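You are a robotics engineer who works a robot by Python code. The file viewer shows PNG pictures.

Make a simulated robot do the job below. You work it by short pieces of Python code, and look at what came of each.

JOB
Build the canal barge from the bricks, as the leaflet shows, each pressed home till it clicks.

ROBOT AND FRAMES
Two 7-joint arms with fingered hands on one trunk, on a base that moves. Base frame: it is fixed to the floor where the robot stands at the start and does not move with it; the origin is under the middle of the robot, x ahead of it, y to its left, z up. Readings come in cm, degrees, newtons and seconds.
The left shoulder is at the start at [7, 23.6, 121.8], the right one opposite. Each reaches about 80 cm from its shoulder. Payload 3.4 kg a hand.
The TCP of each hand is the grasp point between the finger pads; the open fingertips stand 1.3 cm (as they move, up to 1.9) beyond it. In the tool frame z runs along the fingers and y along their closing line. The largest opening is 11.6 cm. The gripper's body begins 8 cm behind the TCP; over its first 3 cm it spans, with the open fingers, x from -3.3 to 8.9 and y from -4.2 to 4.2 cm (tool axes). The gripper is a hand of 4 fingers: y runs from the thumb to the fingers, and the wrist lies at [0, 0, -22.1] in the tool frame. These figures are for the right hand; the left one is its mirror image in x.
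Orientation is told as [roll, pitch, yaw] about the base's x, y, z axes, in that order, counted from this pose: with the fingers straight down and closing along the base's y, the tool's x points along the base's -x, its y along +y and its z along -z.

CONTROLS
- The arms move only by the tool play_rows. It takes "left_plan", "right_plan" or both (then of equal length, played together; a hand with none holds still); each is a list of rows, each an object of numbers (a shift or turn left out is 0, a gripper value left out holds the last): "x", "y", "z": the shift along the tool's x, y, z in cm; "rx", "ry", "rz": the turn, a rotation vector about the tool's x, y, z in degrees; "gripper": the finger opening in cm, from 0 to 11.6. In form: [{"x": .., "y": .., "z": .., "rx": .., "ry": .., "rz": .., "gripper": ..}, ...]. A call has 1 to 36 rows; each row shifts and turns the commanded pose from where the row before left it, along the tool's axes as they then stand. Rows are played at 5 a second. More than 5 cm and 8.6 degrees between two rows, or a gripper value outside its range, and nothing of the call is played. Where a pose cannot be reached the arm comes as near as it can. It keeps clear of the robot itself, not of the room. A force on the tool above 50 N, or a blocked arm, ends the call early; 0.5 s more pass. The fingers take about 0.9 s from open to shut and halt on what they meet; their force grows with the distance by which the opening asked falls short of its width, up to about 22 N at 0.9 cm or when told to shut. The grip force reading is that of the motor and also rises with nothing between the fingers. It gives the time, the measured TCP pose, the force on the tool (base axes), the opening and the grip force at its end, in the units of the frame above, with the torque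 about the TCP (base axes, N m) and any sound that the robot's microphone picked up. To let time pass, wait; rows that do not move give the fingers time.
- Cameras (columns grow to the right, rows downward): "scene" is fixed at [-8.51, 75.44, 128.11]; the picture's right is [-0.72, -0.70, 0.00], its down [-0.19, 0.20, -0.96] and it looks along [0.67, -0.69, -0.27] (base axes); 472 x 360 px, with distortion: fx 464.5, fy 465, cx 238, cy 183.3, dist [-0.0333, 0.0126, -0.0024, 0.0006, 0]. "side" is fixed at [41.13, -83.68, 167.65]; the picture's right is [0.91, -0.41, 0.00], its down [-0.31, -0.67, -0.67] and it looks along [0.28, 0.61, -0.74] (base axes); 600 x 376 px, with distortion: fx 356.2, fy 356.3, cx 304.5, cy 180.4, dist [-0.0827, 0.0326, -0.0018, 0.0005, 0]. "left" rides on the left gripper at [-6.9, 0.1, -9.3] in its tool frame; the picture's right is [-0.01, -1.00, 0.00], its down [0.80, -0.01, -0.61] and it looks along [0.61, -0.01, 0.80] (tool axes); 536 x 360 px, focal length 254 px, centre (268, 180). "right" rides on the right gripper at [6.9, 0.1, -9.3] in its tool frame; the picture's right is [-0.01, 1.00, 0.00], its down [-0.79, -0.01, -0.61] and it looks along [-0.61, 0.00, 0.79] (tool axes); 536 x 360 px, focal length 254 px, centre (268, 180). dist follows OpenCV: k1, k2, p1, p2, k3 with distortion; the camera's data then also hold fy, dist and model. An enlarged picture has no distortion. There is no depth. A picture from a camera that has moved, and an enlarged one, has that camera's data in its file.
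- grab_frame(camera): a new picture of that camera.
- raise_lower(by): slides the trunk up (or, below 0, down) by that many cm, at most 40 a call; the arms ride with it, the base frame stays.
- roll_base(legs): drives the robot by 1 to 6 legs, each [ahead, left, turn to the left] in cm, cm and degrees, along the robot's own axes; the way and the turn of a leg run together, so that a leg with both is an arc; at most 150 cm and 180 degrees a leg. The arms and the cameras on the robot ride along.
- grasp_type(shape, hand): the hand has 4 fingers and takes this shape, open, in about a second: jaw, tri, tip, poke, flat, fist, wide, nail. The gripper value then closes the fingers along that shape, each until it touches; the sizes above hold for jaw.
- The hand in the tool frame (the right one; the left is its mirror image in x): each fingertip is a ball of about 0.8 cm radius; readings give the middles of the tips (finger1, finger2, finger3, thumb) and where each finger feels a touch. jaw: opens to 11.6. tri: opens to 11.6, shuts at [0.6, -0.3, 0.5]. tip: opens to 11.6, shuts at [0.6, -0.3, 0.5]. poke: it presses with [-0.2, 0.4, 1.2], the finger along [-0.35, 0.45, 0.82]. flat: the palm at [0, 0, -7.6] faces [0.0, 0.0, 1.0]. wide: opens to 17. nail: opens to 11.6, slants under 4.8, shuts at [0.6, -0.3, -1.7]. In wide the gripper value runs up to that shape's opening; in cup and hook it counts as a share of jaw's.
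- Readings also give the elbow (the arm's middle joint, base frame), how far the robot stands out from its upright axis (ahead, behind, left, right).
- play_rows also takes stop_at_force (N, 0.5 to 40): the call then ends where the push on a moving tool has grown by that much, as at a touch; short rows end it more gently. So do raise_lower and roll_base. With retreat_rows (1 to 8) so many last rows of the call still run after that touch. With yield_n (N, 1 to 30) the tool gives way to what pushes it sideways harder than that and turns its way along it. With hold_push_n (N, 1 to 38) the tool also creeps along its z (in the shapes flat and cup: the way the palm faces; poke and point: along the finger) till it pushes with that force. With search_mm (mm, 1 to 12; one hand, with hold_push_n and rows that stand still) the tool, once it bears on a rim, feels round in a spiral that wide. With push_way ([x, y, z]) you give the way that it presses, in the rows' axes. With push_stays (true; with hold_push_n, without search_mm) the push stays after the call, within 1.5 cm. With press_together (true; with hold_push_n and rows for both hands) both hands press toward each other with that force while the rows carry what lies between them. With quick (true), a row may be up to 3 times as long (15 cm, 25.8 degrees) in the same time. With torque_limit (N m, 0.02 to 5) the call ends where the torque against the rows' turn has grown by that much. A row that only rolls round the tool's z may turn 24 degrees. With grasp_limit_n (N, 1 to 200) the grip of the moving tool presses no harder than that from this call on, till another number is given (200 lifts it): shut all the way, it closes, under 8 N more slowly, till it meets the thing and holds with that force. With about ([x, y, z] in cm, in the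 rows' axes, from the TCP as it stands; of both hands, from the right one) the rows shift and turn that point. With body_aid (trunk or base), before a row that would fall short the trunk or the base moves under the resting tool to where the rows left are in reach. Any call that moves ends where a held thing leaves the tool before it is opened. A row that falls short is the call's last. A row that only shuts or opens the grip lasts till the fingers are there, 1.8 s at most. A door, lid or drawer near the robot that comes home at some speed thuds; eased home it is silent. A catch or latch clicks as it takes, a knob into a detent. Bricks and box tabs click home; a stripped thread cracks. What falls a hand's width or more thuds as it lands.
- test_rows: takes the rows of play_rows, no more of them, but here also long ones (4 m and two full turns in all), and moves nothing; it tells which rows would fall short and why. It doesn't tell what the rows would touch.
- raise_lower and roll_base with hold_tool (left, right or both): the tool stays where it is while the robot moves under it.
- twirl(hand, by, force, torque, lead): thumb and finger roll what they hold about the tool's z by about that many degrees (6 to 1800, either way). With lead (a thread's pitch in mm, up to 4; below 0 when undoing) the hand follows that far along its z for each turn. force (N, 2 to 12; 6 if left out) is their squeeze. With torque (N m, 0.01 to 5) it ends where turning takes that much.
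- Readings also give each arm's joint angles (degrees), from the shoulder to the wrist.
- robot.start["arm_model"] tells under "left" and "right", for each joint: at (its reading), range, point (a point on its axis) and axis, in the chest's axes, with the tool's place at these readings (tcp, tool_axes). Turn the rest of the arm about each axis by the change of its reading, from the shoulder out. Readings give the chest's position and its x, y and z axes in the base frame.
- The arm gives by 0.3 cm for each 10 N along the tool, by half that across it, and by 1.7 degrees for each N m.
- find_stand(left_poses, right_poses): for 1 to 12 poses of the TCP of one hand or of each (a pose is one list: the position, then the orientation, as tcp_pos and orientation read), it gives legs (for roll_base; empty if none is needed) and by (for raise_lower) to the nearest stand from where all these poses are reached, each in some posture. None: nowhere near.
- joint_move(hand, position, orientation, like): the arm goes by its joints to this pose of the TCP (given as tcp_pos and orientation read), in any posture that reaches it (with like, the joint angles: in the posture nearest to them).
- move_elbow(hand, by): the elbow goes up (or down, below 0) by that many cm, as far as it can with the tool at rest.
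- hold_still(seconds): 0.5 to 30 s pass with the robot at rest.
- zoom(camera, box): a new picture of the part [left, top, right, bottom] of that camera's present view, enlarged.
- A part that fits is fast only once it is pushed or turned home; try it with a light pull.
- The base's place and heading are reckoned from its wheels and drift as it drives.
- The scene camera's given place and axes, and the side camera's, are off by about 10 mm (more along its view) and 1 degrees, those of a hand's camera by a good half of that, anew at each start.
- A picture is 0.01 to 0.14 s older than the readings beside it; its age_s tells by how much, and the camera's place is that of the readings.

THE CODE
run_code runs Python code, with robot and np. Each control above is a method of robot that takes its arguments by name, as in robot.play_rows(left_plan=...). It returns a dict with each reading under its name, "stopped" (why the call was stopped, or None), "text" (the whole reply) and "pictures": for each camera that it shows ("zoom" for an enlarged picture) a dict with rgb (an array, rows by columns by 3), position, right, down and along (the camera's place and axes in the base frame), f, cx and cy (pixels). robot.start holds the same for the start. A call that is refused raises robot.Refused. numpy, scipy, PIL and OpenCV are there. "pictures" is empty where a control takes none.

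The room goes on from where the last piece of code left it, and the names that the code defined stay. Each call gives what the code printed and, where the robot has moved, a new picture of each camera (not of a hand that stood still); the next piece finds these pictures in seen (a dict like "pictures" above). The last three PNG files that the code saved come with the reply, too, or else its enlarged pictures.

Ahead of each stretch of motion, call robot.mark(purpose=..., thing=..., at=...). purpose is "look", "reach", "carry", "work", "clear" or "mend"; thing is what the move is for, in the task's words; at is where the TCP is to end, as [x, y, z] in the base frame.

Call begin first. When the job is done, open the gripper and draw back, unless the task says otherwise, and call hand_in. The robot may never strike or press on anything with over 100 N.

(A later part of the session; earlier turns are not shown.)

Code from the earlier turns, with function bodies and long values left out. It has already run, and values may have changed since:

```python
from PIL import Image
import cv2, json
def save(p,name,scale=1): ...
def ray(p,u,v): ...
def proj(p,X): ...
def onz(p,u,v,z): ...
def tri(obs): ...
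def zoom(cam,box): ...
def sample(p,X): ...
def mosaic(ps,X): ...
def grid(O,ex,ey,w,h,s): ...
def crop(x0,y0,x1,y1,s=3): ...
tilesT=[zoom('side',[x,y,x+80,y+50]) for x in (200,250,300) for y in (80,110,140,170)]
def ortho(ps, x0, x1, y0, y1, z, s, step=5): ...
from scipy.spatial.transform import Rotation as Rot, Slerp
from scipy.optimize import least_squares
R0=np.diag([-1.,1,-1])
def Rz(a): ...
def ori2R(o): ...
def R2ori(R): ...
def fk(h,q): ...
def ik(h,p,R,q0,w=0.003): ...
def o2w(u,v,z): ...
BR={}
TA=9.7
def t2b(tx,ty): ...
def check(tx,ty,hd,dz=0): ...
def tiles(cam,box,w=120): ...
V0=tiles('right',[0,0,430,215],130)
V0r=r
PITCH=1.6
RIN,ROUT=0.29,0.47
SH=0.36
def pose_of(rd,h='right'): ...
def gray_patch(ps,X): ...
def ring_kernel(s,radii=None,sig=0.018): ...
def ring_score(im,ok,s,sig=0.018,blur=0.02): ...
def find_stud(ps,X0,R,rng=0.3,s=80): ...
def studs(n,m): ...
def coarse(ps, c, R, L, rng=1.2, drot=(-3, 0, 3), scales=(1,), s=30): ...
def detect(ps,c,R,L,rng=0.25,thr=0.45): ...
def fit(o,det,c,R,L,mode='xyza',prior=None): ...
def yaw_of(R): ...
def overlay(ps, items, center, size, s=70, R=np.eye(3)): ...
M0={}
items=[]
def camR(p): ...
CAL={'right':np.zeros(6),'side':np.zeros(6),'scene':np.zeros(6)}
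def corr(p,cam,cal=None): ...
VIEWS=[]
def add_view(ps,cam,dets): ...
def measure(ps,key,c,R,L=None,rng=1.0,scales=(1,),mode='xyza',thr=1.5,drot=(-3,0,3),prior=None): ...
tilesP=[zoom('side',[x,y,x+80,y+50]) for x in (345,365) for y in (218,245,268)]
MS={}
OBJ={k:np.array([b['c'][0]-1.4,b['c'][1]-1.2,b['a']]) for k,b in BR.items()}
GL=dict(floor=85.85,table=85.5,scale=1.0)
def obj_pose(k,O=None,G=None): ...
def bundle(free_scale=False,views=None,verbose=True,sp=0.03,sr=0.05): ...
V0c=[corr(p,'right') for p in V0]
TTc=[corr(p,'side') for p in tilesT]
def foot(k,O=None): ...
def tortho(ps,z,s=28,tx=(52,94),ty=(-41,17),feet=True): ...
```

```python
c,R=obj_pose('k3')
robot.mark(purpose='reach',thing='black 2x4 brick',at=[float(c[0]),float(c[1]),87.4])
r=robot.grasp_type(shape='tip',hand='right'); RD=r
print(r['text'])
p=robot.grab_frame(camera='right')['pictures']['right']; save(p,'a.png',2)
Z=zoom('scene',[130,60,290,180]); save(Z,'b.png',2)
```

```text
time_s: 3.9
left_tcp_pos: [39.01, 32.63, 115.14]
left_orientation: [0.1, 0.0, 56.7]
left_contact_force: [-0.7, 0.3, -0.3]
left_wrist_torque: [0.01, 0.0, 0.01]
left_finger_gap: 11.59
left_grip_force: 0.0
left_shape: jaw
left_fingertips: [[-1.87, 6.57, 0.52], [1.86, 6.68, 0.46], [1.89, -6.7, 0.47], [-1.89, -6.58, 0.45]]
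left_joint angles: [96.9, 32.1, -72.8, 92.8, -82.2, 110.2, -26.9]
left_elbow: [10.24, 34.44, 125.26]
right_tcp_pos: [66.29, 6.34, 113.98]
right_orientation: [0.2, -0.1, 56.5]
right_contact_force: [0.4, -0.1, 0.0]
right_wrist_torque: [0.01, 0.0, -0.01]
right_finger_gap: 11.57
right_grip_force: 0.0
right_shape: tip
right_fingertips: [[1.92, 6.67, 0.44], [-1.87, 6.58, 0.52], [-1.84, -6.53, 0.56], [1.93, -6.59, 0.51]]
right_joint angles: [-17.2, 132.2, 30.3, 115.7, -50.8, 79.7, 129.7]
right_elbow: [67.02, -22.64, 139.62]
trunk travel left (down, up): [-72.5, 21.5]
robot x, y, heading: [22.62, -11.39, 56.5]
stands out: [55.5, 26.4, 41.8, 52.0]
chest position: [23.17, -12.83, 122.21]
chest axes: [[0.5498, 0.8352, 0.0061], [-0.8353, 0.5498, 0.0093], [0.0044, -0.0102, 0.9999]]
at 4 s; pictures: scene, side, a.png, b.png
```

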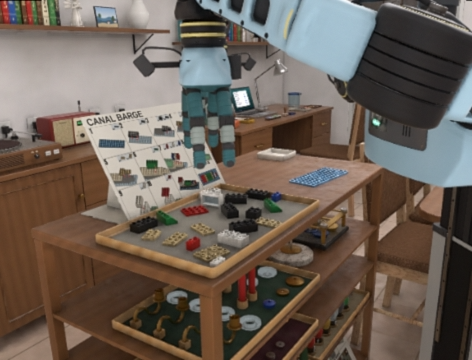

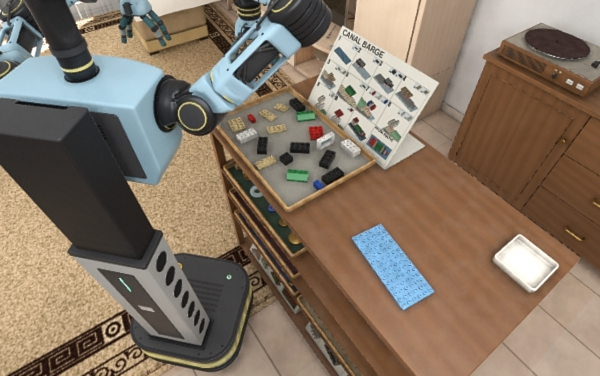

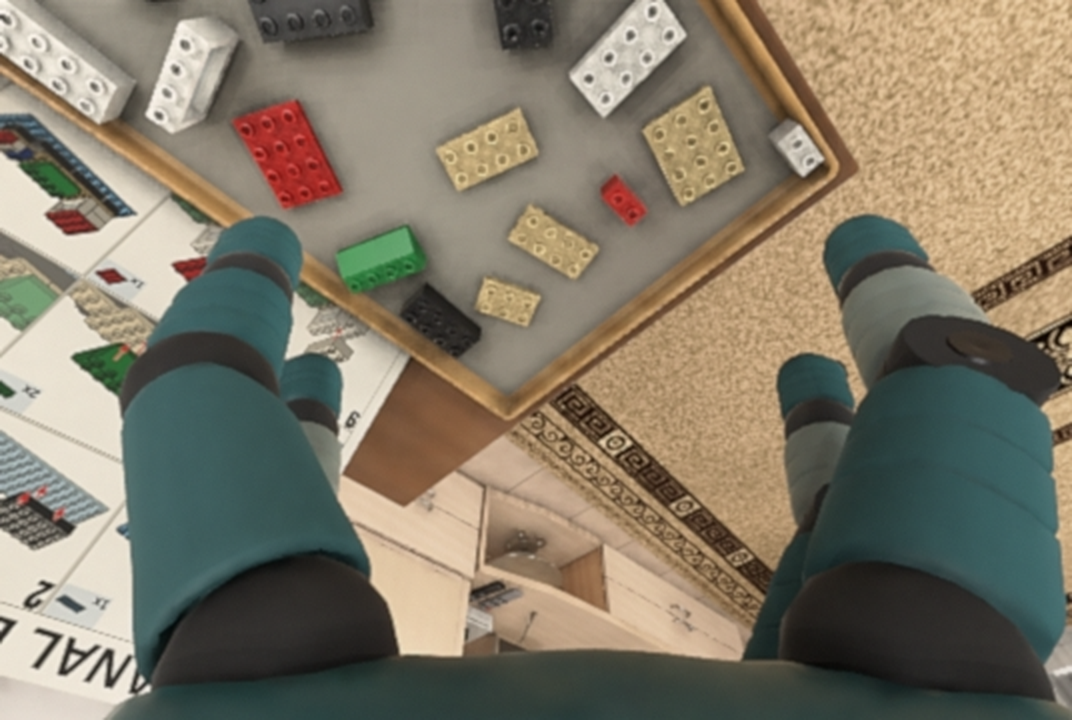

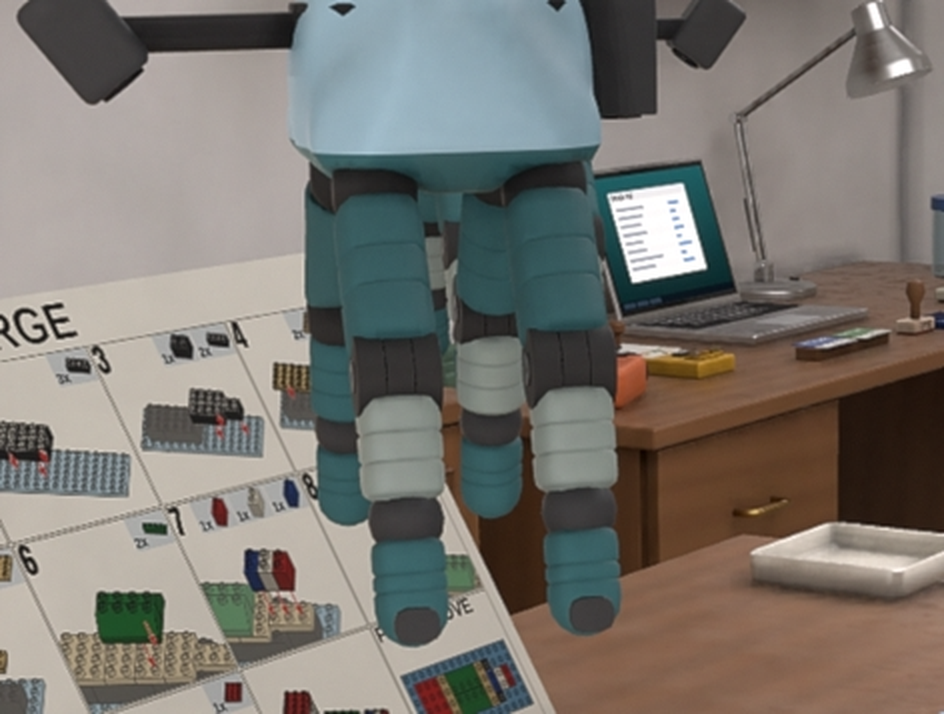

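```python
V1=[corr(p,'right') for p in tiles('right',[200,20,400,170],130)]
for k in ['t34','t2','t1']:
    c,R=obj_pose(k); m=measure(V1,k,c,R,rng=0.5); m0=measure(V0c,k,c,R,rng=0.5)
    print(k,np.round(camR(V1[0]).T@(m[0]-V1[0]['position']),3).tolist(),np.round(camR(V0c[0]).T@(m0[0]-V0c[0]['position']),3).tolist(),m[0]-m0[0])
print(V1[0]['raw']['position'],V0[0]['position'],RD['right_tcp_pos'],RD['right_orientation'])
# camera in the tool frame, as the readings imply it
for rd,p in ((robot.start,robot.start['pictures']['right']),(V0r,V0[0]),(RD,V1[0]['raw'])):
    t,R=pose_of(rd); print(np.round(R.T@(p['position']-t),3).tolist(),np.round(R.T@camR(p),4).tolist())
def mj(s): return s**3*(10-15*s+6*s*s)
def rows_from(p,R,poses,grips=None):
    rows=[]
    for i,(p2,R2) in enumerate(poses):
        d=R.T@(p2-p); w=Rot.from_matrix(R.T@R2).as_rotvec(degrees=True)
        row=dict(x=float(d[0]),y=float(d[1]),z=float(d[2]),rx=float(w[0]),ry=float(w[1]),rz=float(w[2]))
        if grips is not None and grips[i] is not None: row['gripper']=float(grips[i])
        rows.append(row); p,R=p2,R2
    return rows
def path(p0,R0_,p1,R1,via=(),vmax=4.2,wmax=7.8,n=None,turn=(0,1),longway=None,nmin=2):
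    # smooth Bezier path through control points, eased at both ends
    P=np.array([p0]+[np.array(v,float) for v in via]+[p1]); from scipy.special import comb
    t=np.linspace(0,1,400); N=len(P)-1
    C=sum(comb(N,i)*(t**i*(1-t)**(N-i))[:,None]*P[i] for i in range(N+1))
    sl=np.r_[0,np.cumsum(np.linalg.norm(np.diff(C,axis=0),axis=1))]; Ltot=sl[-1]
    y0,y1=yaw_of(R0_@R0.T),yaw_of(R1@R0.T); dy=(y1-y0+180)%360-180 if longway is None else longway
    rest=Rot.from_matrix(R1@(Rz(dy)@R0_).T).as_rotvec()
    def ease(s,a=0.25):
        s=np.clip(s,0,1); v=1/(1-a)
        return np.where(s<a,v*s*s/(2*a),np.where(s>1-a,1-v*(1-s)**2/(2*a),v*(s-a/2)))
    if n is None: n=int(max(nmin,np.ceil(Ltot/0.75/vmax),np.ceil((abs(dy)+np.degrees(np.linalg.norm(rest)))/0.75/wmax/(turn[1]-turn[0]))))
    out=[]
    for i in range(1,n+1):
        s=float(ease(i/n)); u=float(ease((i/n-turn[0])/(turn[1]-turn[0])))
        p=np.array([np.interp(s*Ltot,sl,C[:,k]) for k in range(3)]) if Ltot>1e-9 else P[-1]
        out.append((p,Rot.from_rotvec(rest*u).as_matrix()@Rz(dy*u)@R0_))
    return out
def down(yaw): return Rz(yaw)@R0
CMD={}
for h in ('left','right'):
    a,Ra=pose_of(V0r,h); b,Rb=pose_of(RD,h); CMD[h]=((a+b)/2,Ra)
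print(CMD)
c,R=obj_pose('k3'); p1=np.r_[c[:2],96]
PR=path(*CMD['right'],p1,down(152.5)); print(len(PR))
Rb=Rz(56.5); bp=np.array([22.62,-11.39,0])
PL=path(*CMD['left'],bp+Rb@np.array([28,34,92]),CMD['left'][1],n=len(PR))
print(robot.test_rows(left_plan=rows_from(*CMD['left'],PL),right_plan=rows_from(*CMD['right'],PR))['text'])
Image.new('RGB',(8,8)).save('a.png')
```

```text
t34 [10.937, -14.237, 34.749] [11.067, -14.277, 34.883] [ 0.04 -0.08  0.09]
t2 [-3.404, -14.186, 34.921] [-3.274, -14.222, 35.039] [ 0.03 -0.09  0.08]
t1 [1.355, -8.719, 39.065] [1.484, -8.763, 39.215] [ 0.04 -0.1   0.11]
[ 62.47   0.56 123.29] [ 62.54   0.5  123.32] [66.29, 6.34, 113.98] [0.2, -0.1, 56.5]
[6.95, -0.044, -9.23] [[-0.0092, -0.7951, -0.6064], [1.0, -0.0078, -0.005], [-0.0007, -0.6064, 0.7952]]
[6.799, -0.017, -9.202] [[-0.0046, -0.7949, -0.6068], [1.0, -0.0041, -0.0022], [-0.0008, -0.6068, 0.7949]]
[6.912, 0.028, -9.322] [[-0.0059, -0.7951, -0.6064], [1.0, -0.0048, -0.0035], [-0.0001, -0.6064, 0.7951]]
{'left': (array([ 38.97,  32.56, 115.19]), array([[-0.55, -0.84, -0.  ],
       [-0.84,  0.55,  0.  ],
       [-0.  ,  0.  , -1.  ]])), 'right': (array([ 66.28,   6.28, 114.06]), array([[-0.55, -0.83, -0.  ],
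       [-0.83,  0.55,  0.  ],
       [-0.  ,  0.  , -1.  ]]))}
17
every row is in reach
left fingertips at the last pose, as now bent (base frame): [[5.2, 36.2, 91.3], [3.2, 33.0, 91.3], [14.2, 25.7, 91.3], [16.3, 28.9, 91.3]]
right fingertips at the last pose, as now bent (base frame): [[73.2, -12.0, 95.4], [69.8, -10.3, 95.4], [75.9, 1.4, 95.4], [79.3, -0.3, 95.4]]
at 4 s; pictures: scene, side, a.png
```

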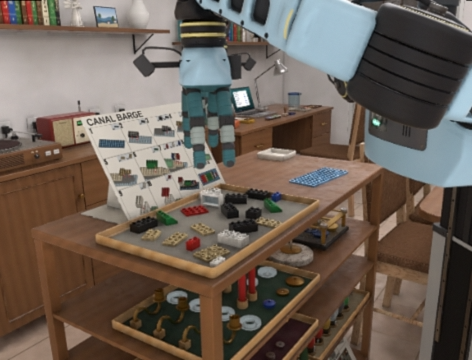

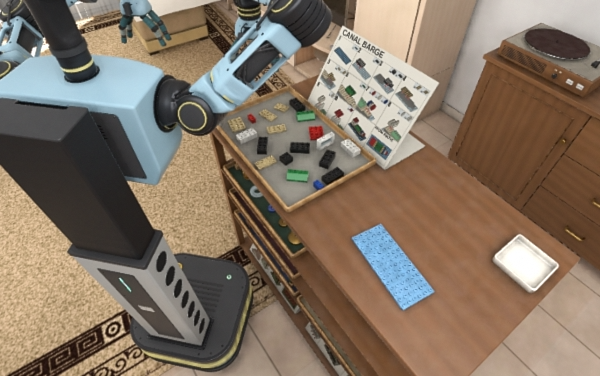

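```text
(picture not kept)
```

```python
LOG=[]
def brief(r):
    t=r['text'].split('\n'); keep=[l for l in t if not l.startswith(('left_','trunk','stands','chest','robot x','right_shape','right_elbow'))]
    print(' | '.join(keep))
def play(poses,grips=None,show=True,**kw):
    global RD
    rows=rows_from(*CMD['right'],poses,grips)
    r=robot.play_rows(right_plan=rows,**kw); RD=r; LOG.append(r)
    CMD['right']=poses[-1]
    if show: brief(r); print('   reading - command',np.array(r['right_tcp_pos'])-poses[-1][0],Rot.from_matrix(pose_of(r)[1]@poses[-1][1].T).as_rotvec(degrees=True))
    return r
robot.mark(purpose='reach',thing='black 2x4 brick',at=[float(c[0]),float(c[1]),87.6])
g=list(np.linspace(11.6,5.2,9)[1:])+[5.2]*(len(PR)-8)
r=robot.play_rows(left_plan=rows_from(*CMD['left'],PL),right_plan=rows_from(*CMD['right'],PR,g)); RD=r
CMD['right']=PR[-1]; CMD['left']=PL[-1]
print(r['text']); print(PR[-1][0])
```

```text
time_s: 8.7
left_tcp_pos: [9.65, 30.78, 91.86]
left_orientation: [0.1, 0.0, 56.7]
left_contact_force: [0.0, 0.1, -0.4]
left_wrist_torque: [0.0, 0.0, -0.01]
left_finger_gap: 11.59
left_grip_force: 0.0
left_shape: jaw
left_fingertips: [[-1.87, 6.57, 0.52], [1.86, 6.68, 0.46], [1.89, -6.7, 0.47], [-1.89, -6.58, 0.45]]
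left_joint angles: [74.0, 100.5, -95.2, 137.2, -103.1, 73.8, -51.6]
left_elbow: [-17.45, 20.45, 122.23]
right_tcp_pos: [74.62, -5.3, 95.92]
right_orientation: [0.2, -0.2, 152.8]
right_contact_force: [-0.3, -0.8, 0.4]
right_wrist_torque: [-0.02, 0.0, -0.03]
right_finger_gap: 5.14
right_grip_force: 0.0
right_shape: tip
right_fingertips: [[1.87, 3.45, 0.53], [-1.95, 3.37, 0.4], [-1.8, -3.37, 0.46], [1.89, -3.4, 0.49]]
right_joint angles: [-22.1, 71.6, 22.2, 124.7, -104.7, 99.5, 20.6]
right_elbow: [68.13, -33.48, 113.9]
left joints allow a turn about the tool's z of: [120.0, -220.0]
right joints allow a turn about the tool's z of: [160.0, -190.0]
trunk travel left (down, up): [-72.5, 21.5]
robot x, y, heading: [22.62, -11.39, 56.5]
stands out: [40.6, 26.5, 56.4, 58.1]
chest position: [23.11, -13.0, 122.26]
chest axes: [[0.5498, 0.8352, 0.0075], [-0.8353, 0.5498, 0.0089], [0.0033, -0.0111, 0.9999]]
[74.52 -5.59 96.  ]
at 9 s; pictures: scene, right, left, side
```

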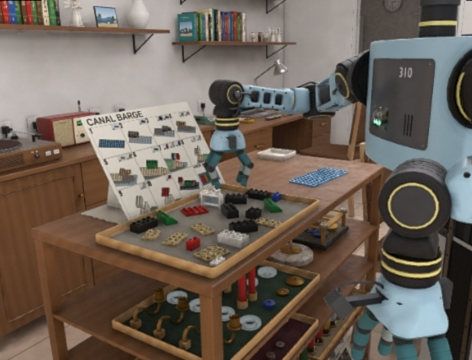

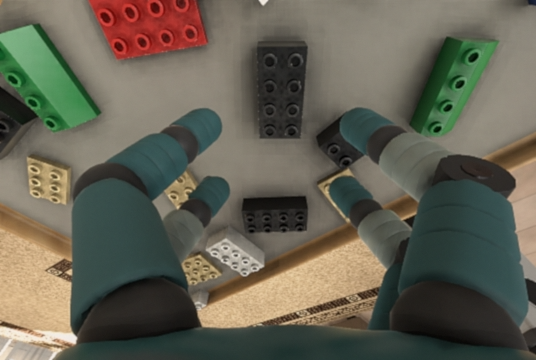

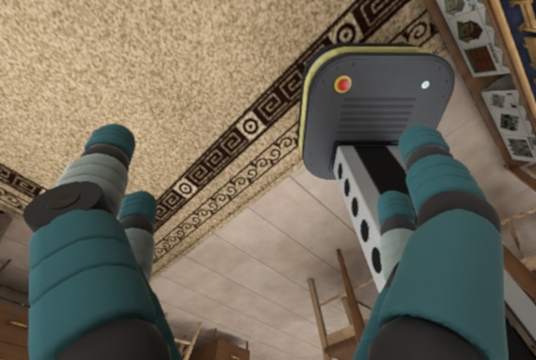

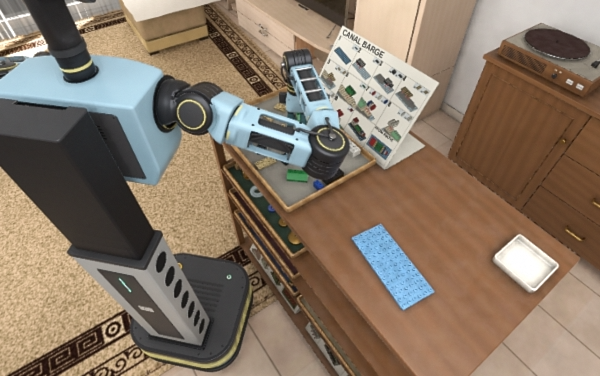

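```python
CT=np.array([6.9,0.03,-9.27]); CR=None
_,Rr=pose_of(robot.start); CR=np.array([[-0.0065,-0.7950,-0.6065],[1,-0.0055,-0.0035],[-0.0005,-0.6065,0.7950]]); U,_,Vt=np.linalg.svd(CR); CR=U@Vt
def cam_now():
    return corr(robot.grab_frame(camera='right')['pictures']['right'],'right')
def look_at(pts,w=130,base=None,margin=14):
    base=base or cam_now(); uv=proj(base,np.array(pts)); lo=np.clip(uv.min(0)-margin,0,[536,360]); hi=np.clip(uv.max(0)+margin,0,[536,360])
    return [corr(p,'right') for p in tiles('right',[lo[0],lo[1],hi[0],hi[1]],w)]
V2=[corr(p,'right') for p in tiles('right',[0,0,536,300],180)]
dets={}; items=[]
for k in ['k3','r34','g1','g2','k2','w1','t23']:
    c,R=obj_pose(k); m=measure(V2,k,c,R,rng=0.9,scales=(0.98,1,1.02),thr=2.0)
    if m: dets[k]=m[2]; items.append((m[0],m[1],studs(BR[k]['n'],BR[k]['m']),(0,255,255))); print(k,len(m[2]),m[0]-c,round(yaw_of(m[1])-yaw_of(R),2),round(m[3].mean(),3),np.round([d[2] for d in m[2]],1))
add_view(V2,'right',dets)
bundle(sp=0.06,sr=0.1)
print(OBJ['k3'])
Image.fromarray(overlay(V2,items,np.array([72,-3,88.]),36,30)).save('a.png')
```

```text
k3 8 [ 0.35 -0.58  0.07] -0.11 0.002 [3.8 3.9 3.8 4.  3.7 4.  3.5 3.6]
r34 8 [ 0.37 -0.58  0.08] -0.19 0.003 [4.  4.2 4.1 4.2 4.1 3.9 3.9 2.4]
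g1 3 [ 0.4  -0.6   0.11] 0.02 0.002 [4.2 4.3 4. ]
g2 4 [ 0.31 -0.57  0.04] -0.24 0.001 [4.  4.1 4.1 4. ]
k2 8 [ 0.37 -0.55  0.07] 0.02 0.005 [3.4 3.8 3.9 3.9 3.9 4.1 3.6 4. ]
w1 8 [ 0.38 -0.52  0.07] -0.15 0.004 [4.2 3.9 4.2 4.  4.1 4.1 4.5 4. ]
t23 6 [ 0.42 -0.57  0.11] -0.21 0.002 [4.3 4.4 4.3 4.4 4.2 4.3]
right [-0.41  0.1   0.07 -0.11 -0.49 -0.18] sd [0.1  0.25 0.32 0.07 0.3  0.38] 
side [ 0.47  0.23  0.53 -0.84 -0.19 -0.47] {'floor': np.float64(85.9627), 'table': np.float64(85.5029), 'scale': np.float64(1.0)} [0.4 0.4 0. ]
rms [0.24, 0.2, 0.36]
[[ 0.   -0.01  0.04 -0.04 -0.06 -0.09]
 [-0.    0.01 -0.04 -0.04  0.03  0.08]]
[ 74.93  -5.76 152.34]
at 9 s; pictures: a.png
```

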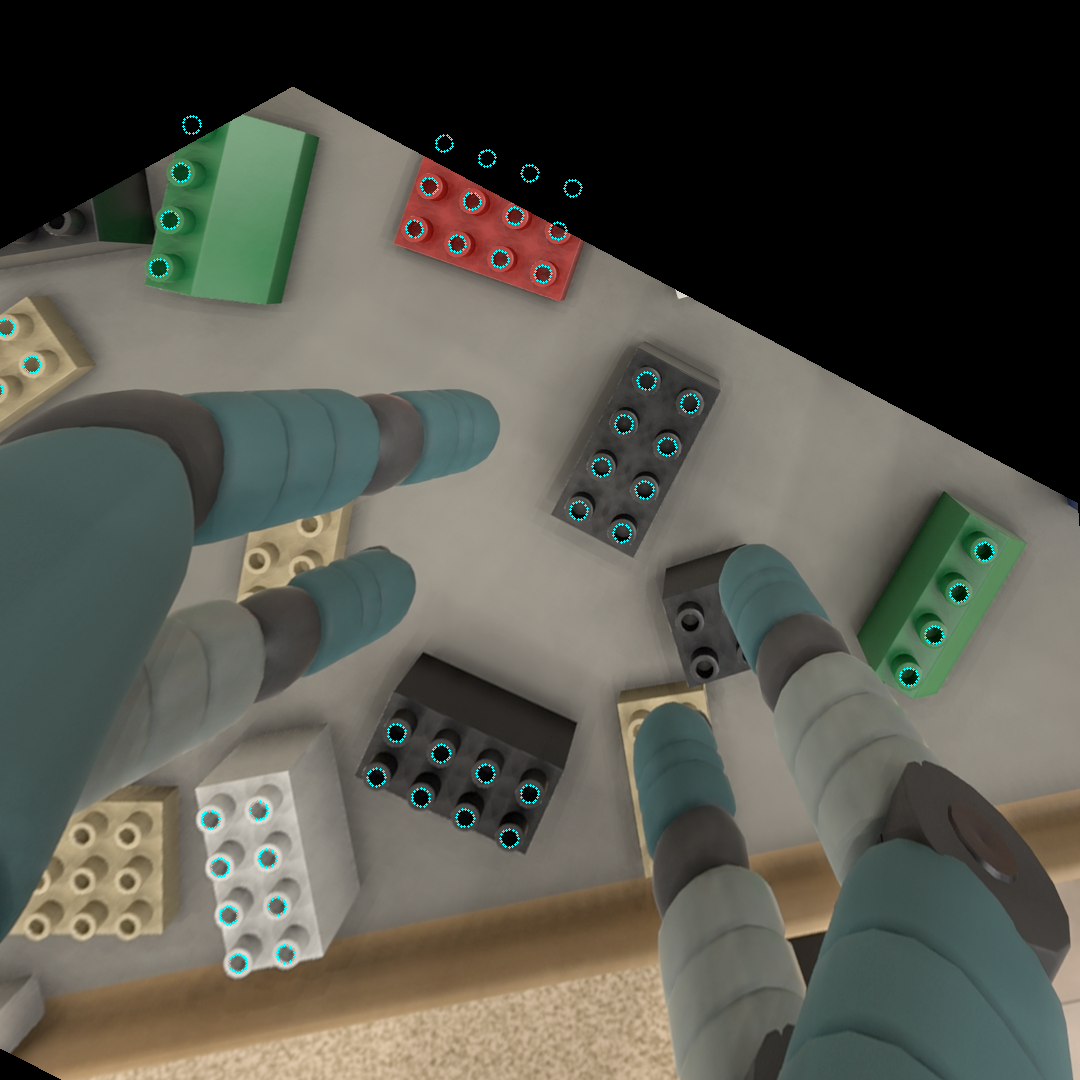

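```python
def tool_cam(p):
    # the same picture, with the camera placed in the tool frame
    q=dict(p.get('raw',p)); q.update(position=CT.copy(),right=CR[:,0],down=CR[:,1],along=CR[:,2]); return corr(q,'right')
def sphere_pts(p,c,rad,ang):
    d=c-p['position']; D=np.linalg.norm(d); d/=D; e1=p['right']-d*(p['right']@d); e1/=np.linalg.norm(e1); e2=np.cross(d,e1)
    a=np.arcsin(np.asarray(rad)/D)
    return p['position']+D*(np.cos(a)[...,None]*d+np.sin(a)[...,None]*(np.cos(ang)[...,None]*e1+np.sin(ang)[...,None]*e2))
FT=[]; ims=[]
tips=np.array([[1.9,3.39,.5],[-1.9,3.39,.5],[-1.9,-3.39,.5],[1.9,-3.39,.5]])
base=tool_cam(cam_now())
for t in tips:
    u,v=proj(base,t); z_=tool_cam(zoom('right',[u-45,v-30,u+45,v+30])); im=z_['rgb'].copy()
    for q in proj(z_,sphere_pts(z_,t,np.full(40,.8),np.linspace(0,2*np.pi,40))): cv2.circle(im,(int(q[0]),int(q[1])),2,(255,255,0),-1)
    FT.append((z_,t)); ims.append(im)
Image.fromarray(np.vstack([np.hstack([ims[3],ims[0]]),np.hstack([ims[2],ims[1]])])).save('a.png')
```

```text
at 9 s; pictures: a.png
```

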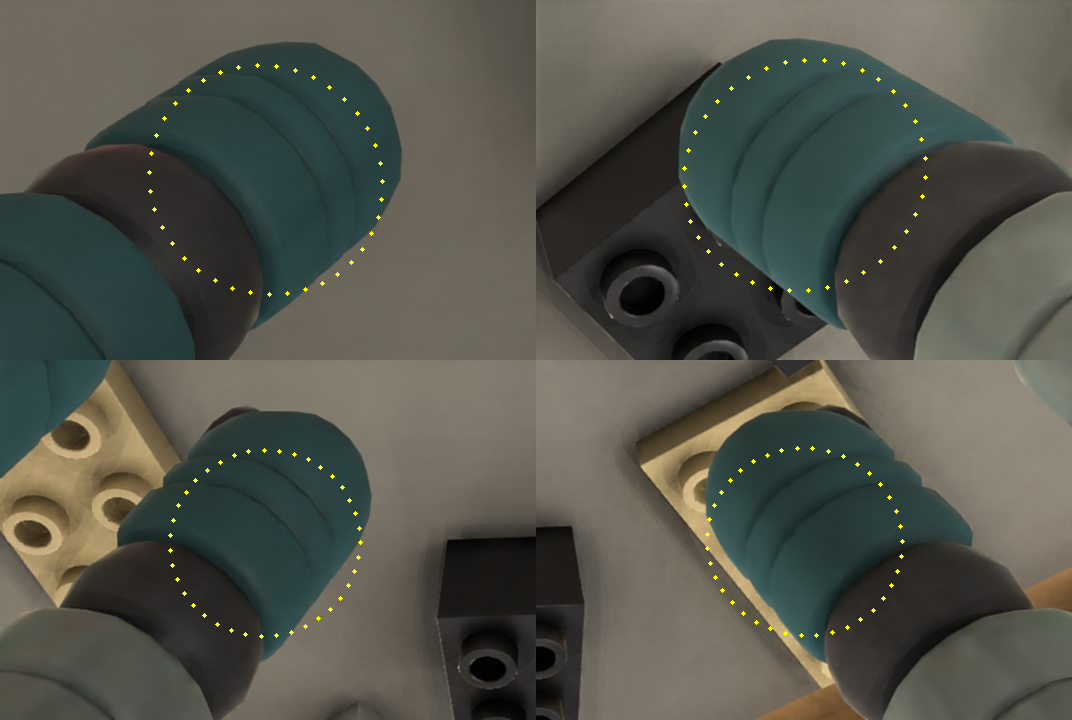

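```python
from scipy.ndimage import map_coordinates
def tip_edges(z_,t,a0,a1):
    im=cv2.GaussianBlur(z_['rgb'].astype(np.float32),(0,0),1.0); teal=(im[...,1]+im[...,2]-2*im[...,0])/(im.sum(-1)+20)
    out=[]
    for a in np.radians(np.linspace(a0,a1,25)):
        rr=np.linspace(0.4,1.4,200); uv=proj(z_,sphere_pts(z_,t,rr,np.full(200,a))); v=map_coordinates(teal,[uv[:,1],uv[:,0]],order=1)
        j=np.where(v<0.12)[0]
        if len(j): out.append(ray(z_,*uv[j[0]])[1])
    return np.array(out)
ED=[]
for z_,t in FT:
    a0,a1=((-110,20) if t[1]<0 else (-200,-70))
    if t[0]<0: a0,a1=((-85,15) if t[1]<0 else (-195,-95))
    ED.append((tip_edges(z_,t,a0,a1),t))
o0=FT[0][0]['position']
def f(x):
    return np.concatenate([np.linalg.norm(np.cross(t-(o0+x[:3]),d),axis=1)-x[3] for d,t in ED])
s_=least_squares(f,[0,0,0,.8],loss='soft_l1',f_scale=0.01); print(o0,s_.x,np.std(s_.fun),'camera frame',CR.T@s_.x[:3])
s2=least_squares(lambda x:f(np.r_[x,.8]),[0,0,0],loss='soft_l1',f_scale=0.01); print(s2.x,np.std(s2.fun),CR.T@s2.x)
t,R=pose_of(RD); p=V2[0]['raw']; print(np.round(R.T@(p['position']-t),3).tolist(),np.round(R.T@camR(p),4).tolist())
Image.new('RGB',(8,8)).save('a.png')
```

```text
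[ 6.78 -0.38 -9.28] [ 0.06 -0.06 -0.66  0.75] 0.01749140111100197 camera frame [-0.06  0.36 -0.56]
[ 0.   -0.06 -0.49] 0.030262816326005124 [-0.06  0.3  -0.39]
[6.775, 0.042, -9.294] [[-0.0124, -0.7952, -0.6063], [0.9999, -0.0077, -0.0104], [0.0036, -0.6063, 0.7952]]
at 9 s; pictures: a.png
```

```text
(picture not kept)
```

```python
import inspect
CT=np.array([6.88,0.03,-9.28]); 
CRs=[ori2R(rd['right_orientation']).T@camR(p) for rd,p in ((robot.start,robot.start['pictures']['right']),(V0r,V0[0]),(RD,V2[0]['raw']))]+[CR]
U,_,Vt=np.linalg.svd(sum(CRs)); CR=U@Vt
CAMPRIOR=np.array([6.81,-0.44,-9.83])
def bundle(free_scale=False,views=None,verbose=True,sp=0.06,sr=0.12):
    views=views or VIEWS
    keys=sorted({k for v in views for k in v['obs']}); hv=[i for i,v in enumerate(views) if v['cam']=='right']
    x0=np.r_[CAL['right'],CAL['side'],GL['floor'],GL['table'],GL['scale'],np.concatenate([OBJ[k] for k in keys]),np.zeros(6*len(hv))]
    Ls={k:studs(BR[k]['n'],BR[k]['m']) for k in keys}; n0=15+3*len(keys)
    def f(x,split=False):
        cal={'right':x[:6],'side':x[6:12]}; G=dict(floor=x[12],table=x[13],scale=x[14]); O={k:x[15+3*i:18+3*i] for i,k in enumerate(keys)}
        W={}
        for k in keys:
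            c,R=obj_pose(k,O,G); W[k]=c+G['scale']*Ls[k]@R.T
        out=[]
        for vi,v in enumerate(views):
            c=cal[v['cam']]; pos=v['pos']+v['R']@c[:3]; Rc=v['R']@Rot.from_rotvec(np.radians(c[3:])).as_matrix()
            if vi in hv:
                e=x[n0+6*hv.index(vi):][:6]; pos=pos+e[:3]; Rc=Rot.from_rotvec(np.radians(e[3:])).as_matrix()@Rc
            rr=[]
            for k,(idx,d) in v['obs'].items():
                X=(W[k][idx]-pos)@Rc; dist=np.linalg.norm(X,axis=1)[:,None]; rr.append(((X-d*dist)/(0.006 if v['cam']=='right' else 0.015)).ravel())
            out.append(np.concatenate(rr))
        if split: return out
        pr=np.r_[(CT+CR@x[:3]-CAMPRIOR)/np.array([.08,.05,.12]),x[3:6]/0.5,x[6:9]/3,x[9:12]/2,(x[14]-1)/(0.05 if free_scale else 1e-4),(x[12]-x[13]-0.4)/1.0,(x[n0:].reshape(-1,6)/np.array([sp]*3+[sr]*3)).ravel()]
        return np.concatenate(out+[pr])
    s_=least_squares(f,x0,loss='soft_l1',f_scale=2.0,x_scale='jac'); x=s_.x
    CAL['right']=x[:6].copy(); CAL['side']=x[6:12].copy(); GL.update(floor=x[12],table=x[13],scale=x[14])
    for i,k in enumerate(keys): OBJ[k]=x[15+3*i:18+3*i].copy()
    if verbose:
        sd=np.sqrt(np.diag(np.linalg.pinv(s_.jac.T@s_.jac)))
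        print('right',CAL['right'],'in tool',CT+CR@x[:3],'sd',sd[:6],'\nside',CAL['side'],{k:round(float(v),4) for k,v in GL.items()},sd[12:15])
        print('rms',[round(float(np.sqrt(np.mean(o**2))),2) for o in f(x,True)]); print(x[n0:].reshape(-1,6))
bundle()
def tool_of(p):
    raw=p.get('raw',p); R=camR(raw)@CR.T; return np.array(raw['position'])-R@CT,R
def sync(p): CMD['right']=tool_of(p); return CMD['right']
def box_pts(c,R,n,m,h=0):
    return [c+R@np.array([a*n*.8,b*m*.8,z]) for a in(-1,1) for b in(-1,1) for z in (0,-h)]
def find(key,rng=0.7,w=110):
    c,R=obj_pose(key); b=BR[key]; ps=look_at(box_pts(c,R,b['n'],b['m']),w)
    m=measure(ps,key,c,R,rng=rng,thr=2.0,prior=[0,0,0.05,0,0,0] if b['n']*b['m']<=2 else None); sync(ps[0])
    print(key,'studs',len(m[2]),'at',m[0],'yaw',round(yaw_of(m[1]),2),'vs map',m[0]-c,round(yaw_of(m[1])-yaw_of(R),2),'res',round(m[3].mean(),4))
    return m[0],m[1],ps
def grasp_pose(c,Rb,h,yaw_near,across,zg,pair=0,tilt=0,off=(0,0)):
    # across: 'w' shuts across the width, 'l' across the length; zg: height of the tips' middles over the brick's underside
    a=yaw_of(Rb)+(0 if across=='w' else 90); a+=180*np.round((yaw_near-a)/180)
    R=down(a)@Rot.from_euler('y',tilt,degrees=True).as_matrix()
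    g=c+Rb@np.array([off[0],off[1],0])+np.array([0,0,-SH-h+zg])
    return g-R@np.array([1.9*pair,0,0.5]),R
def grip(gv,**kw):
    global RD
    r=robot.play_rows(right_plan=[dict(gripper=float(gv))],**kw); RD=r; LOG.append(r); brief(r); return r
def blank(): Image.new('RGB',(8,8)).save('a.png')
c,Rb,ps=find('k3')
pg,Rg=grasp_pose(c,Rb,1.92,152,'w',1.5)
print(pg,CMD['right'][0])
robot.mark(purpose='reach',thing='black 2x4 brick',at=pg.round(2).tolist())
P=path(*CMD['right'],pg,Rg,via=[pg+[0,0,4]],vmax=2.0,turn=(0,.7))
play(P,list(np.linspace(5.2,4.4,len(P))))
grip(2.0)
ps=look_at(box_pts(c,Rb,4,2,1.92),130); m=measure(ps,'k3',c,Rb,rng=0.5,thr=2.0,mode='xyzapq'); t,R=tool_of(ps[0])
print(len(m[2]),m[3].mean(),'in tool',R.T@(m[0]-t),Rot.from_matrix(R.T@m[1]@R0.T).as_euler('xyz',degrees=True),m[0]-c)
save(zoom('right',[148,100,388,260]),'a.png',2)
```

```text
right [-0.47  0.4  -0.39 -0.11 -0.35 -0.35] in tool [ 6.8  -0.44 -9.83] sd [0.04 0.08 0.1  0.09 0.2  0.25] 
side [ 0.84 -0.15  0.15 -0.84 -0.34 -0.64] {'floor': 86.5017, 'table': 86.0417, 'scale': 1.0} [0.13 0.13 0.  ]
rms [0.24, 0.2, 0.36]
[[ 0.    0.    0.04 -0.05 -0.06 -0.08]
 [-0.   -0.   -0.04 -0.04  0.03  0.08]]
k3 studs 8 at [74.99 -5.74 88.83] yaw 152.54 vs map [0.02 0.02 0.05] -0.03 res 0.0032
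[74.99 -5.74 88.55] [74.55 -5.21 95.93]
time_s: 10.2 | right_tcp_pos: [74.99, -5.84, 88.68] | right_orientation: [0.1, -0.2, 152.8] | right_contact_force: [-0.1, -1.0, 0.3] | right_wrist_torque: [-0.01, 0.02, -0.01] | right_finger_gap: 4.38 | right_grip_force: 0.0 | right_fingertips: [[1.87, 3.05, 0.48], [-1.94, 3.07, 0.6], [-1.97, -2.91, 0.4], [1.9, -2.97, 0.33]] | right_joint angles: [-24.2, 68.0, 12.9, 120.3, -113.8, 90.0, 17.2] | right joints allow a turn about the tool's z of: [170.0, -190.0]
   reading - command [-0.   -0.1   0.13] [0.   0.22 0.26]
time_s: 11.5 | right_tcp_pos: [75.06, -5.69, 89.12] | right_orientation: [-0.1, 0.2, 152.6] | right_contact_force: [0.9, -0.5, 14.4] | right_mean force: [0.05, -0.29, 8.09] | right_wrist_torque: [-0.02, -0.1, -0.07] | right_finger_gap: 2.22 | right_grip_force: 7.6 | right_fingertips: [[1.9, 1.39, 0.26], [-1.88, 1.5, 0.29], [-1.91, -1.47, 0.31], [1.77, -1.65, 0.25]] | right_touch: [[1.76, 1.42, 1.04], [-1.93, 1.57, 1.1], [-1.83, -1.55, 1.23], [1.82, -1.66, 0.78]] | right_joint angles: [-24.0, 68.2, 13.4, 120.5, -113.5, 90.5, 17.4] | right joints allow a turn about the tool's z of: [170.0, -190.0]
6 0.005302033382974947 in tool [ 0.02 -0.04  0.36] [-0.28 -0.74 -1.25] [-0.07  0.01 -0.03]
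at 12 s; pictures: scene, right, side, a.png
```

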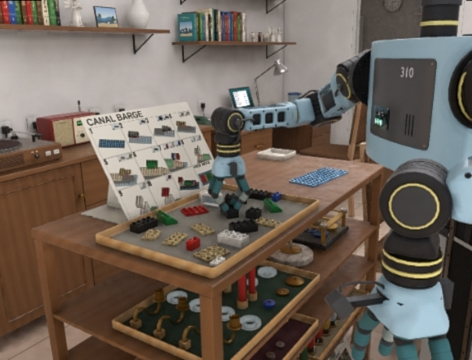

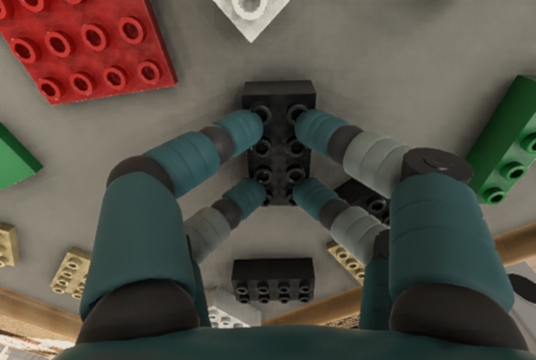

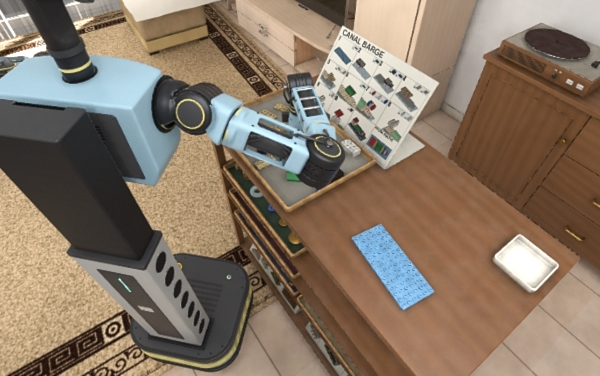

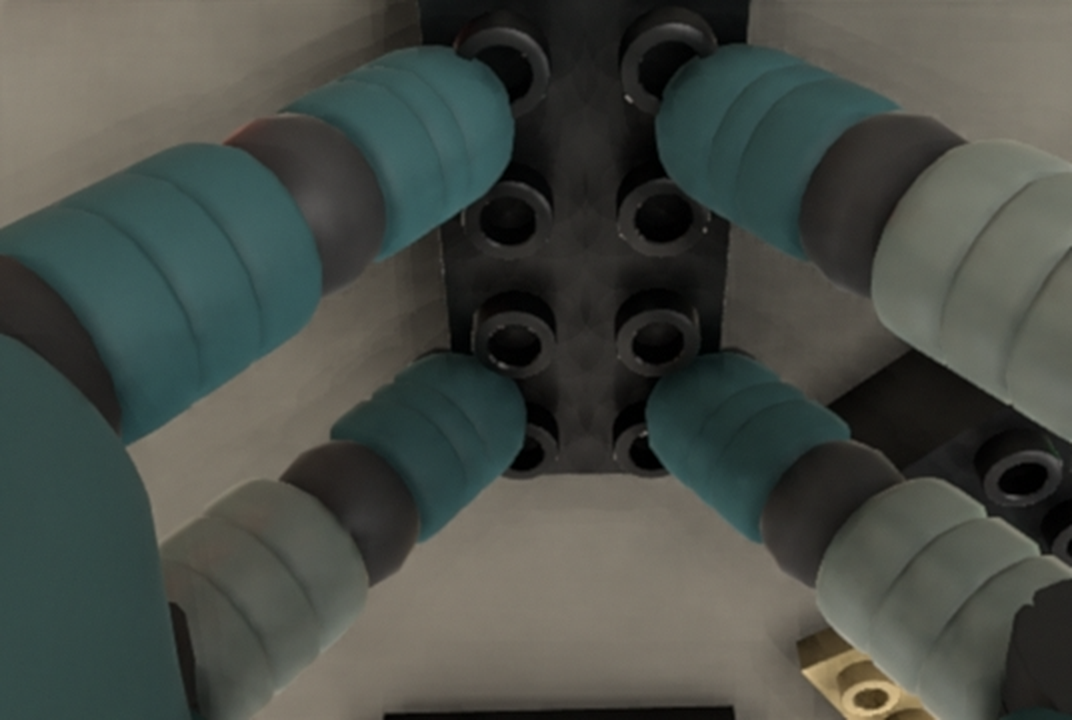

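```python
Z1=zoom('scene',[195,175,270,232]); save(Z1,'a.png',2.5)
Z2=zoom('scene',[185,130,280,230]); save(Z2,'b.png',2)
print(RD['text'])
```

```text
time_s: 11.5
left_tcp_pos: [9.56, 30.88, 91.77]
left_orientation: [0.1, 0.0, 56.7]
left_contact_force: [0.1, 0.0, 0.2]
left_mean force: [0.0, -0.22, 0.05]
left_wrist_torque: [0.01, 0.01, 0.0]
left_finger_gap: 11.59
left_grip_force: 0.1
left_shape: jaw
left_fingertips: [[-1.87, 6.57, 0.52], [1.86, 6.68, 0.46], [1.89, -6.7, 0.47], [-1.89, -6.58, 0.45]]
left_joint angles: [74.0, 100.3, -95.2, 137.2, -103.2, 73.9, -51.4]
left_elbow: [-17.33, 20.7, 122.2]
right_tcp_pos: [75.06, -5.69, 89.12]
right_orientation: [-0.1, 0.2, 152.6]
right_contact_force: [0.9, -0.5, 14.4]
right_mean force: [0.05, -0.29, 8.09]
right_wrist_torque: [-0.02, -0.1, -0.07]
right_finger_gap: 2.22
right_grip_force: 7.6
right_shape: tip
right_fingertips: [[1.9, 1.39, 0.26], [-1.88, 1.5, 0.29], [-1.91, -1.47, 0.31], [1.77, -1.65, 0.25]]
right_touch: [[1.76, 1.42, 1.04], [-1.93, 1.57, 1.1], [-1.83, -1.55, 1.23], [1.82, -1.66, 0.78]]
right_joint angles: [-24.0, 68.2, 13.4, 120.5, -113.5, 90.5, 17.4]
right_elbow: [66.81, -33.81, 112.3]
right joints allow a turn about the tool's z of: [170.0, -190.0]
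trunk travel left (down, up): [-72.5, 21.5]
robot x, y, heading: [22.62, -11.39, 56.5]
stands out: [39.6, 26.5, 56.6, 57.4]
chest position: [22.84, -13.09, 122.22]
chest axes: [[0.5498, 0.8352, 0.0088], [-0.8353, 0.5498, 0.0075], [0.0015, -0.0115, 0.9999]]
at 12 s; pictures: a.png, b.png
```

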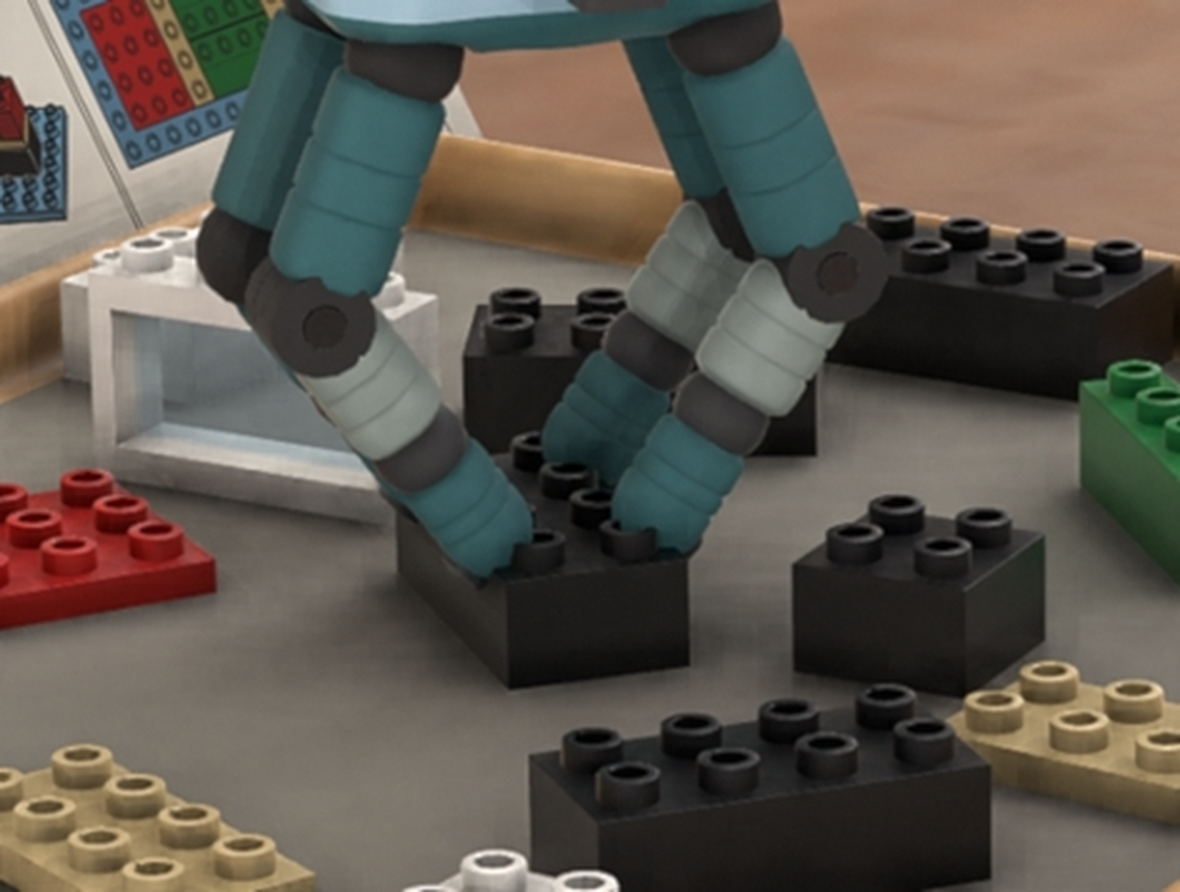

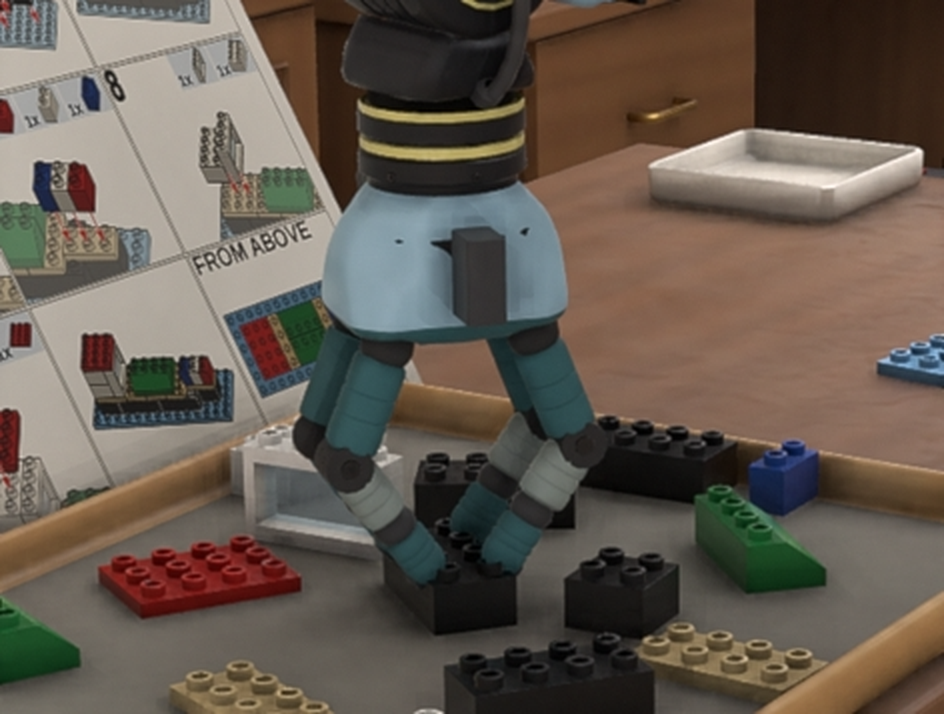

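```python
CAMPRIOR=np.array([6.82,-0.43,-9.53]); bundle(verbose=False); print(GL,CAL['right'])
robot.mark(purpose='mend',thing='black 2x4 brick',at=[75.0,-5.75,87.7])
grip(4.4)
p,R=CMD['right']
play([(p+[0,0,-.5],R),(p+[0,0,-1.0],R)])
grip(2.2)
def inhand(key,c,Rb,rng=0.6,w=120,L=None,mode='xyzapq',prior=None):
    b=BR[key]; ps=look_at(box_pts(c,Rb,b['n'],b['m']),w); m=measure(ps,key,c,Rb,L=L,rng=rng,thr=2.0,mode=mode,prior=prior); t,R=tool_of(ps[0])
    print('held: studs',len(m[2]),'res',round(m[3].mean(),4),'in tool',R.T@(m[0]-t),'lean',Rot.from_matrix(m[1]).as_euler('ZYX',degrees=True)[::-1],'world',m[0])
    return (R.T@(m[0]-t),R.T@m[1]),ps
c,Rb=obj_pose('k3'); HELD,ps=inhand('k3',c,Rb)
save(zoom('right',[148,100,388,260]),'a.png',1.5); save(zoom('scene',[195,175,270,232]),'b.png',2)
```

```text
{'floor': np.float64(86.20233246389613), 'table': np.float64(85.74251169743047), 'scale': np.float64(0.9999979469065724)} [-0.46  0.22 -0.15 -0.11 -0.36 -0.33]
time_s: 13.6 | right_tcp_pos: [75.01, -5.74, 89.05] | right_orientation: [-0.2, 0.2, 152.5] | right_contact_force: [-0.5, -0.8, -0.8] | right_mean force: [-0.24, -0.52, 6.44] | right_wrist_torque: [0.0, 0.0, 0.01] | right_finger_gap: 4.43 | right_grip_force: 0.0 | right_fingertips: [[1.9, 3.02, 0.53], [-1.95, 3.04, 0.39], [-1.84, -3.01, 0.51], [1.88, -3.0, 0.41]] | right_joint angles: [-24.6, 68.1, 14.0, 120.9, -113.7, 90.5, 17.6] | right joints allow a turn about the tool's z of: [170.0, -190.0]
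time_s: 14.5 | right_tcp_pos: [75.02, -5.92, 87.8] | right_orientation: [-0.1, 0.3, 152.6] | right_contact_force: [-0.7, -0.2, 8.0] | right_wrist_torque: [-0.11, 0.06, 0.02] | right_finger_gap: 4.44 | right_grip_force: 0.1 | right_fingertips: [[1.87, 3.08, 0.49], [-1.95, 3.04, 0.39], [-1.84, -3.01, 0.51], [1.88, -3.0, 0.41]] | right_joint angles: [-24.1, 67.7, 11.5, 119.8, -115.1, 88.8, 17.3] | right joints allow a turn about the tool's z of: [180.0, -190.0]
   reading - command [ 0.03 -0.18  0.25] [-0.05 -0.31  0.06]
time_s: 15.8 | right_tcp_pos: [75.07, -5.84, 87.97] | right_orientation: [-0.4, 0.2, 152.6] | right_contact_force: [-0.8, -2.5, 20.1] | right_mean force: [-0.27, -0.45, 9.48] | right_wrist_torque: [0.07, 0.03, -0.01] | right_finger_gap: 2.79 | right_grip_force: 16.0 | right_fingertips: [[1.85, 1.8, 0.27], [-1.91, 1.7, 0.26], [-1.85, -1.8, 0.32], [1.84, -1.82, 0.33]] | right_touch: [[1.88, 1.51, 0.3], [-1.85, 1.57, 0.27], [-1.88, -1.59, 0.25], [1.9, -1.63, 0.31]] | right_joint angles: [-24.2, 67.6, 11.7, 119.8, -115.0, 88.8, 17.1] | right joints allow a turn about the tool's z of: [180.0, -190.0]
held: studs 8 res 0.0034 in tool [-0.25 -0.02 -0.61] lean [  0.04   0.05 152.47] world [74.83 -5.77 88.53]
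at 16 s; pictures: scene, right, side, a.png, b.png
```

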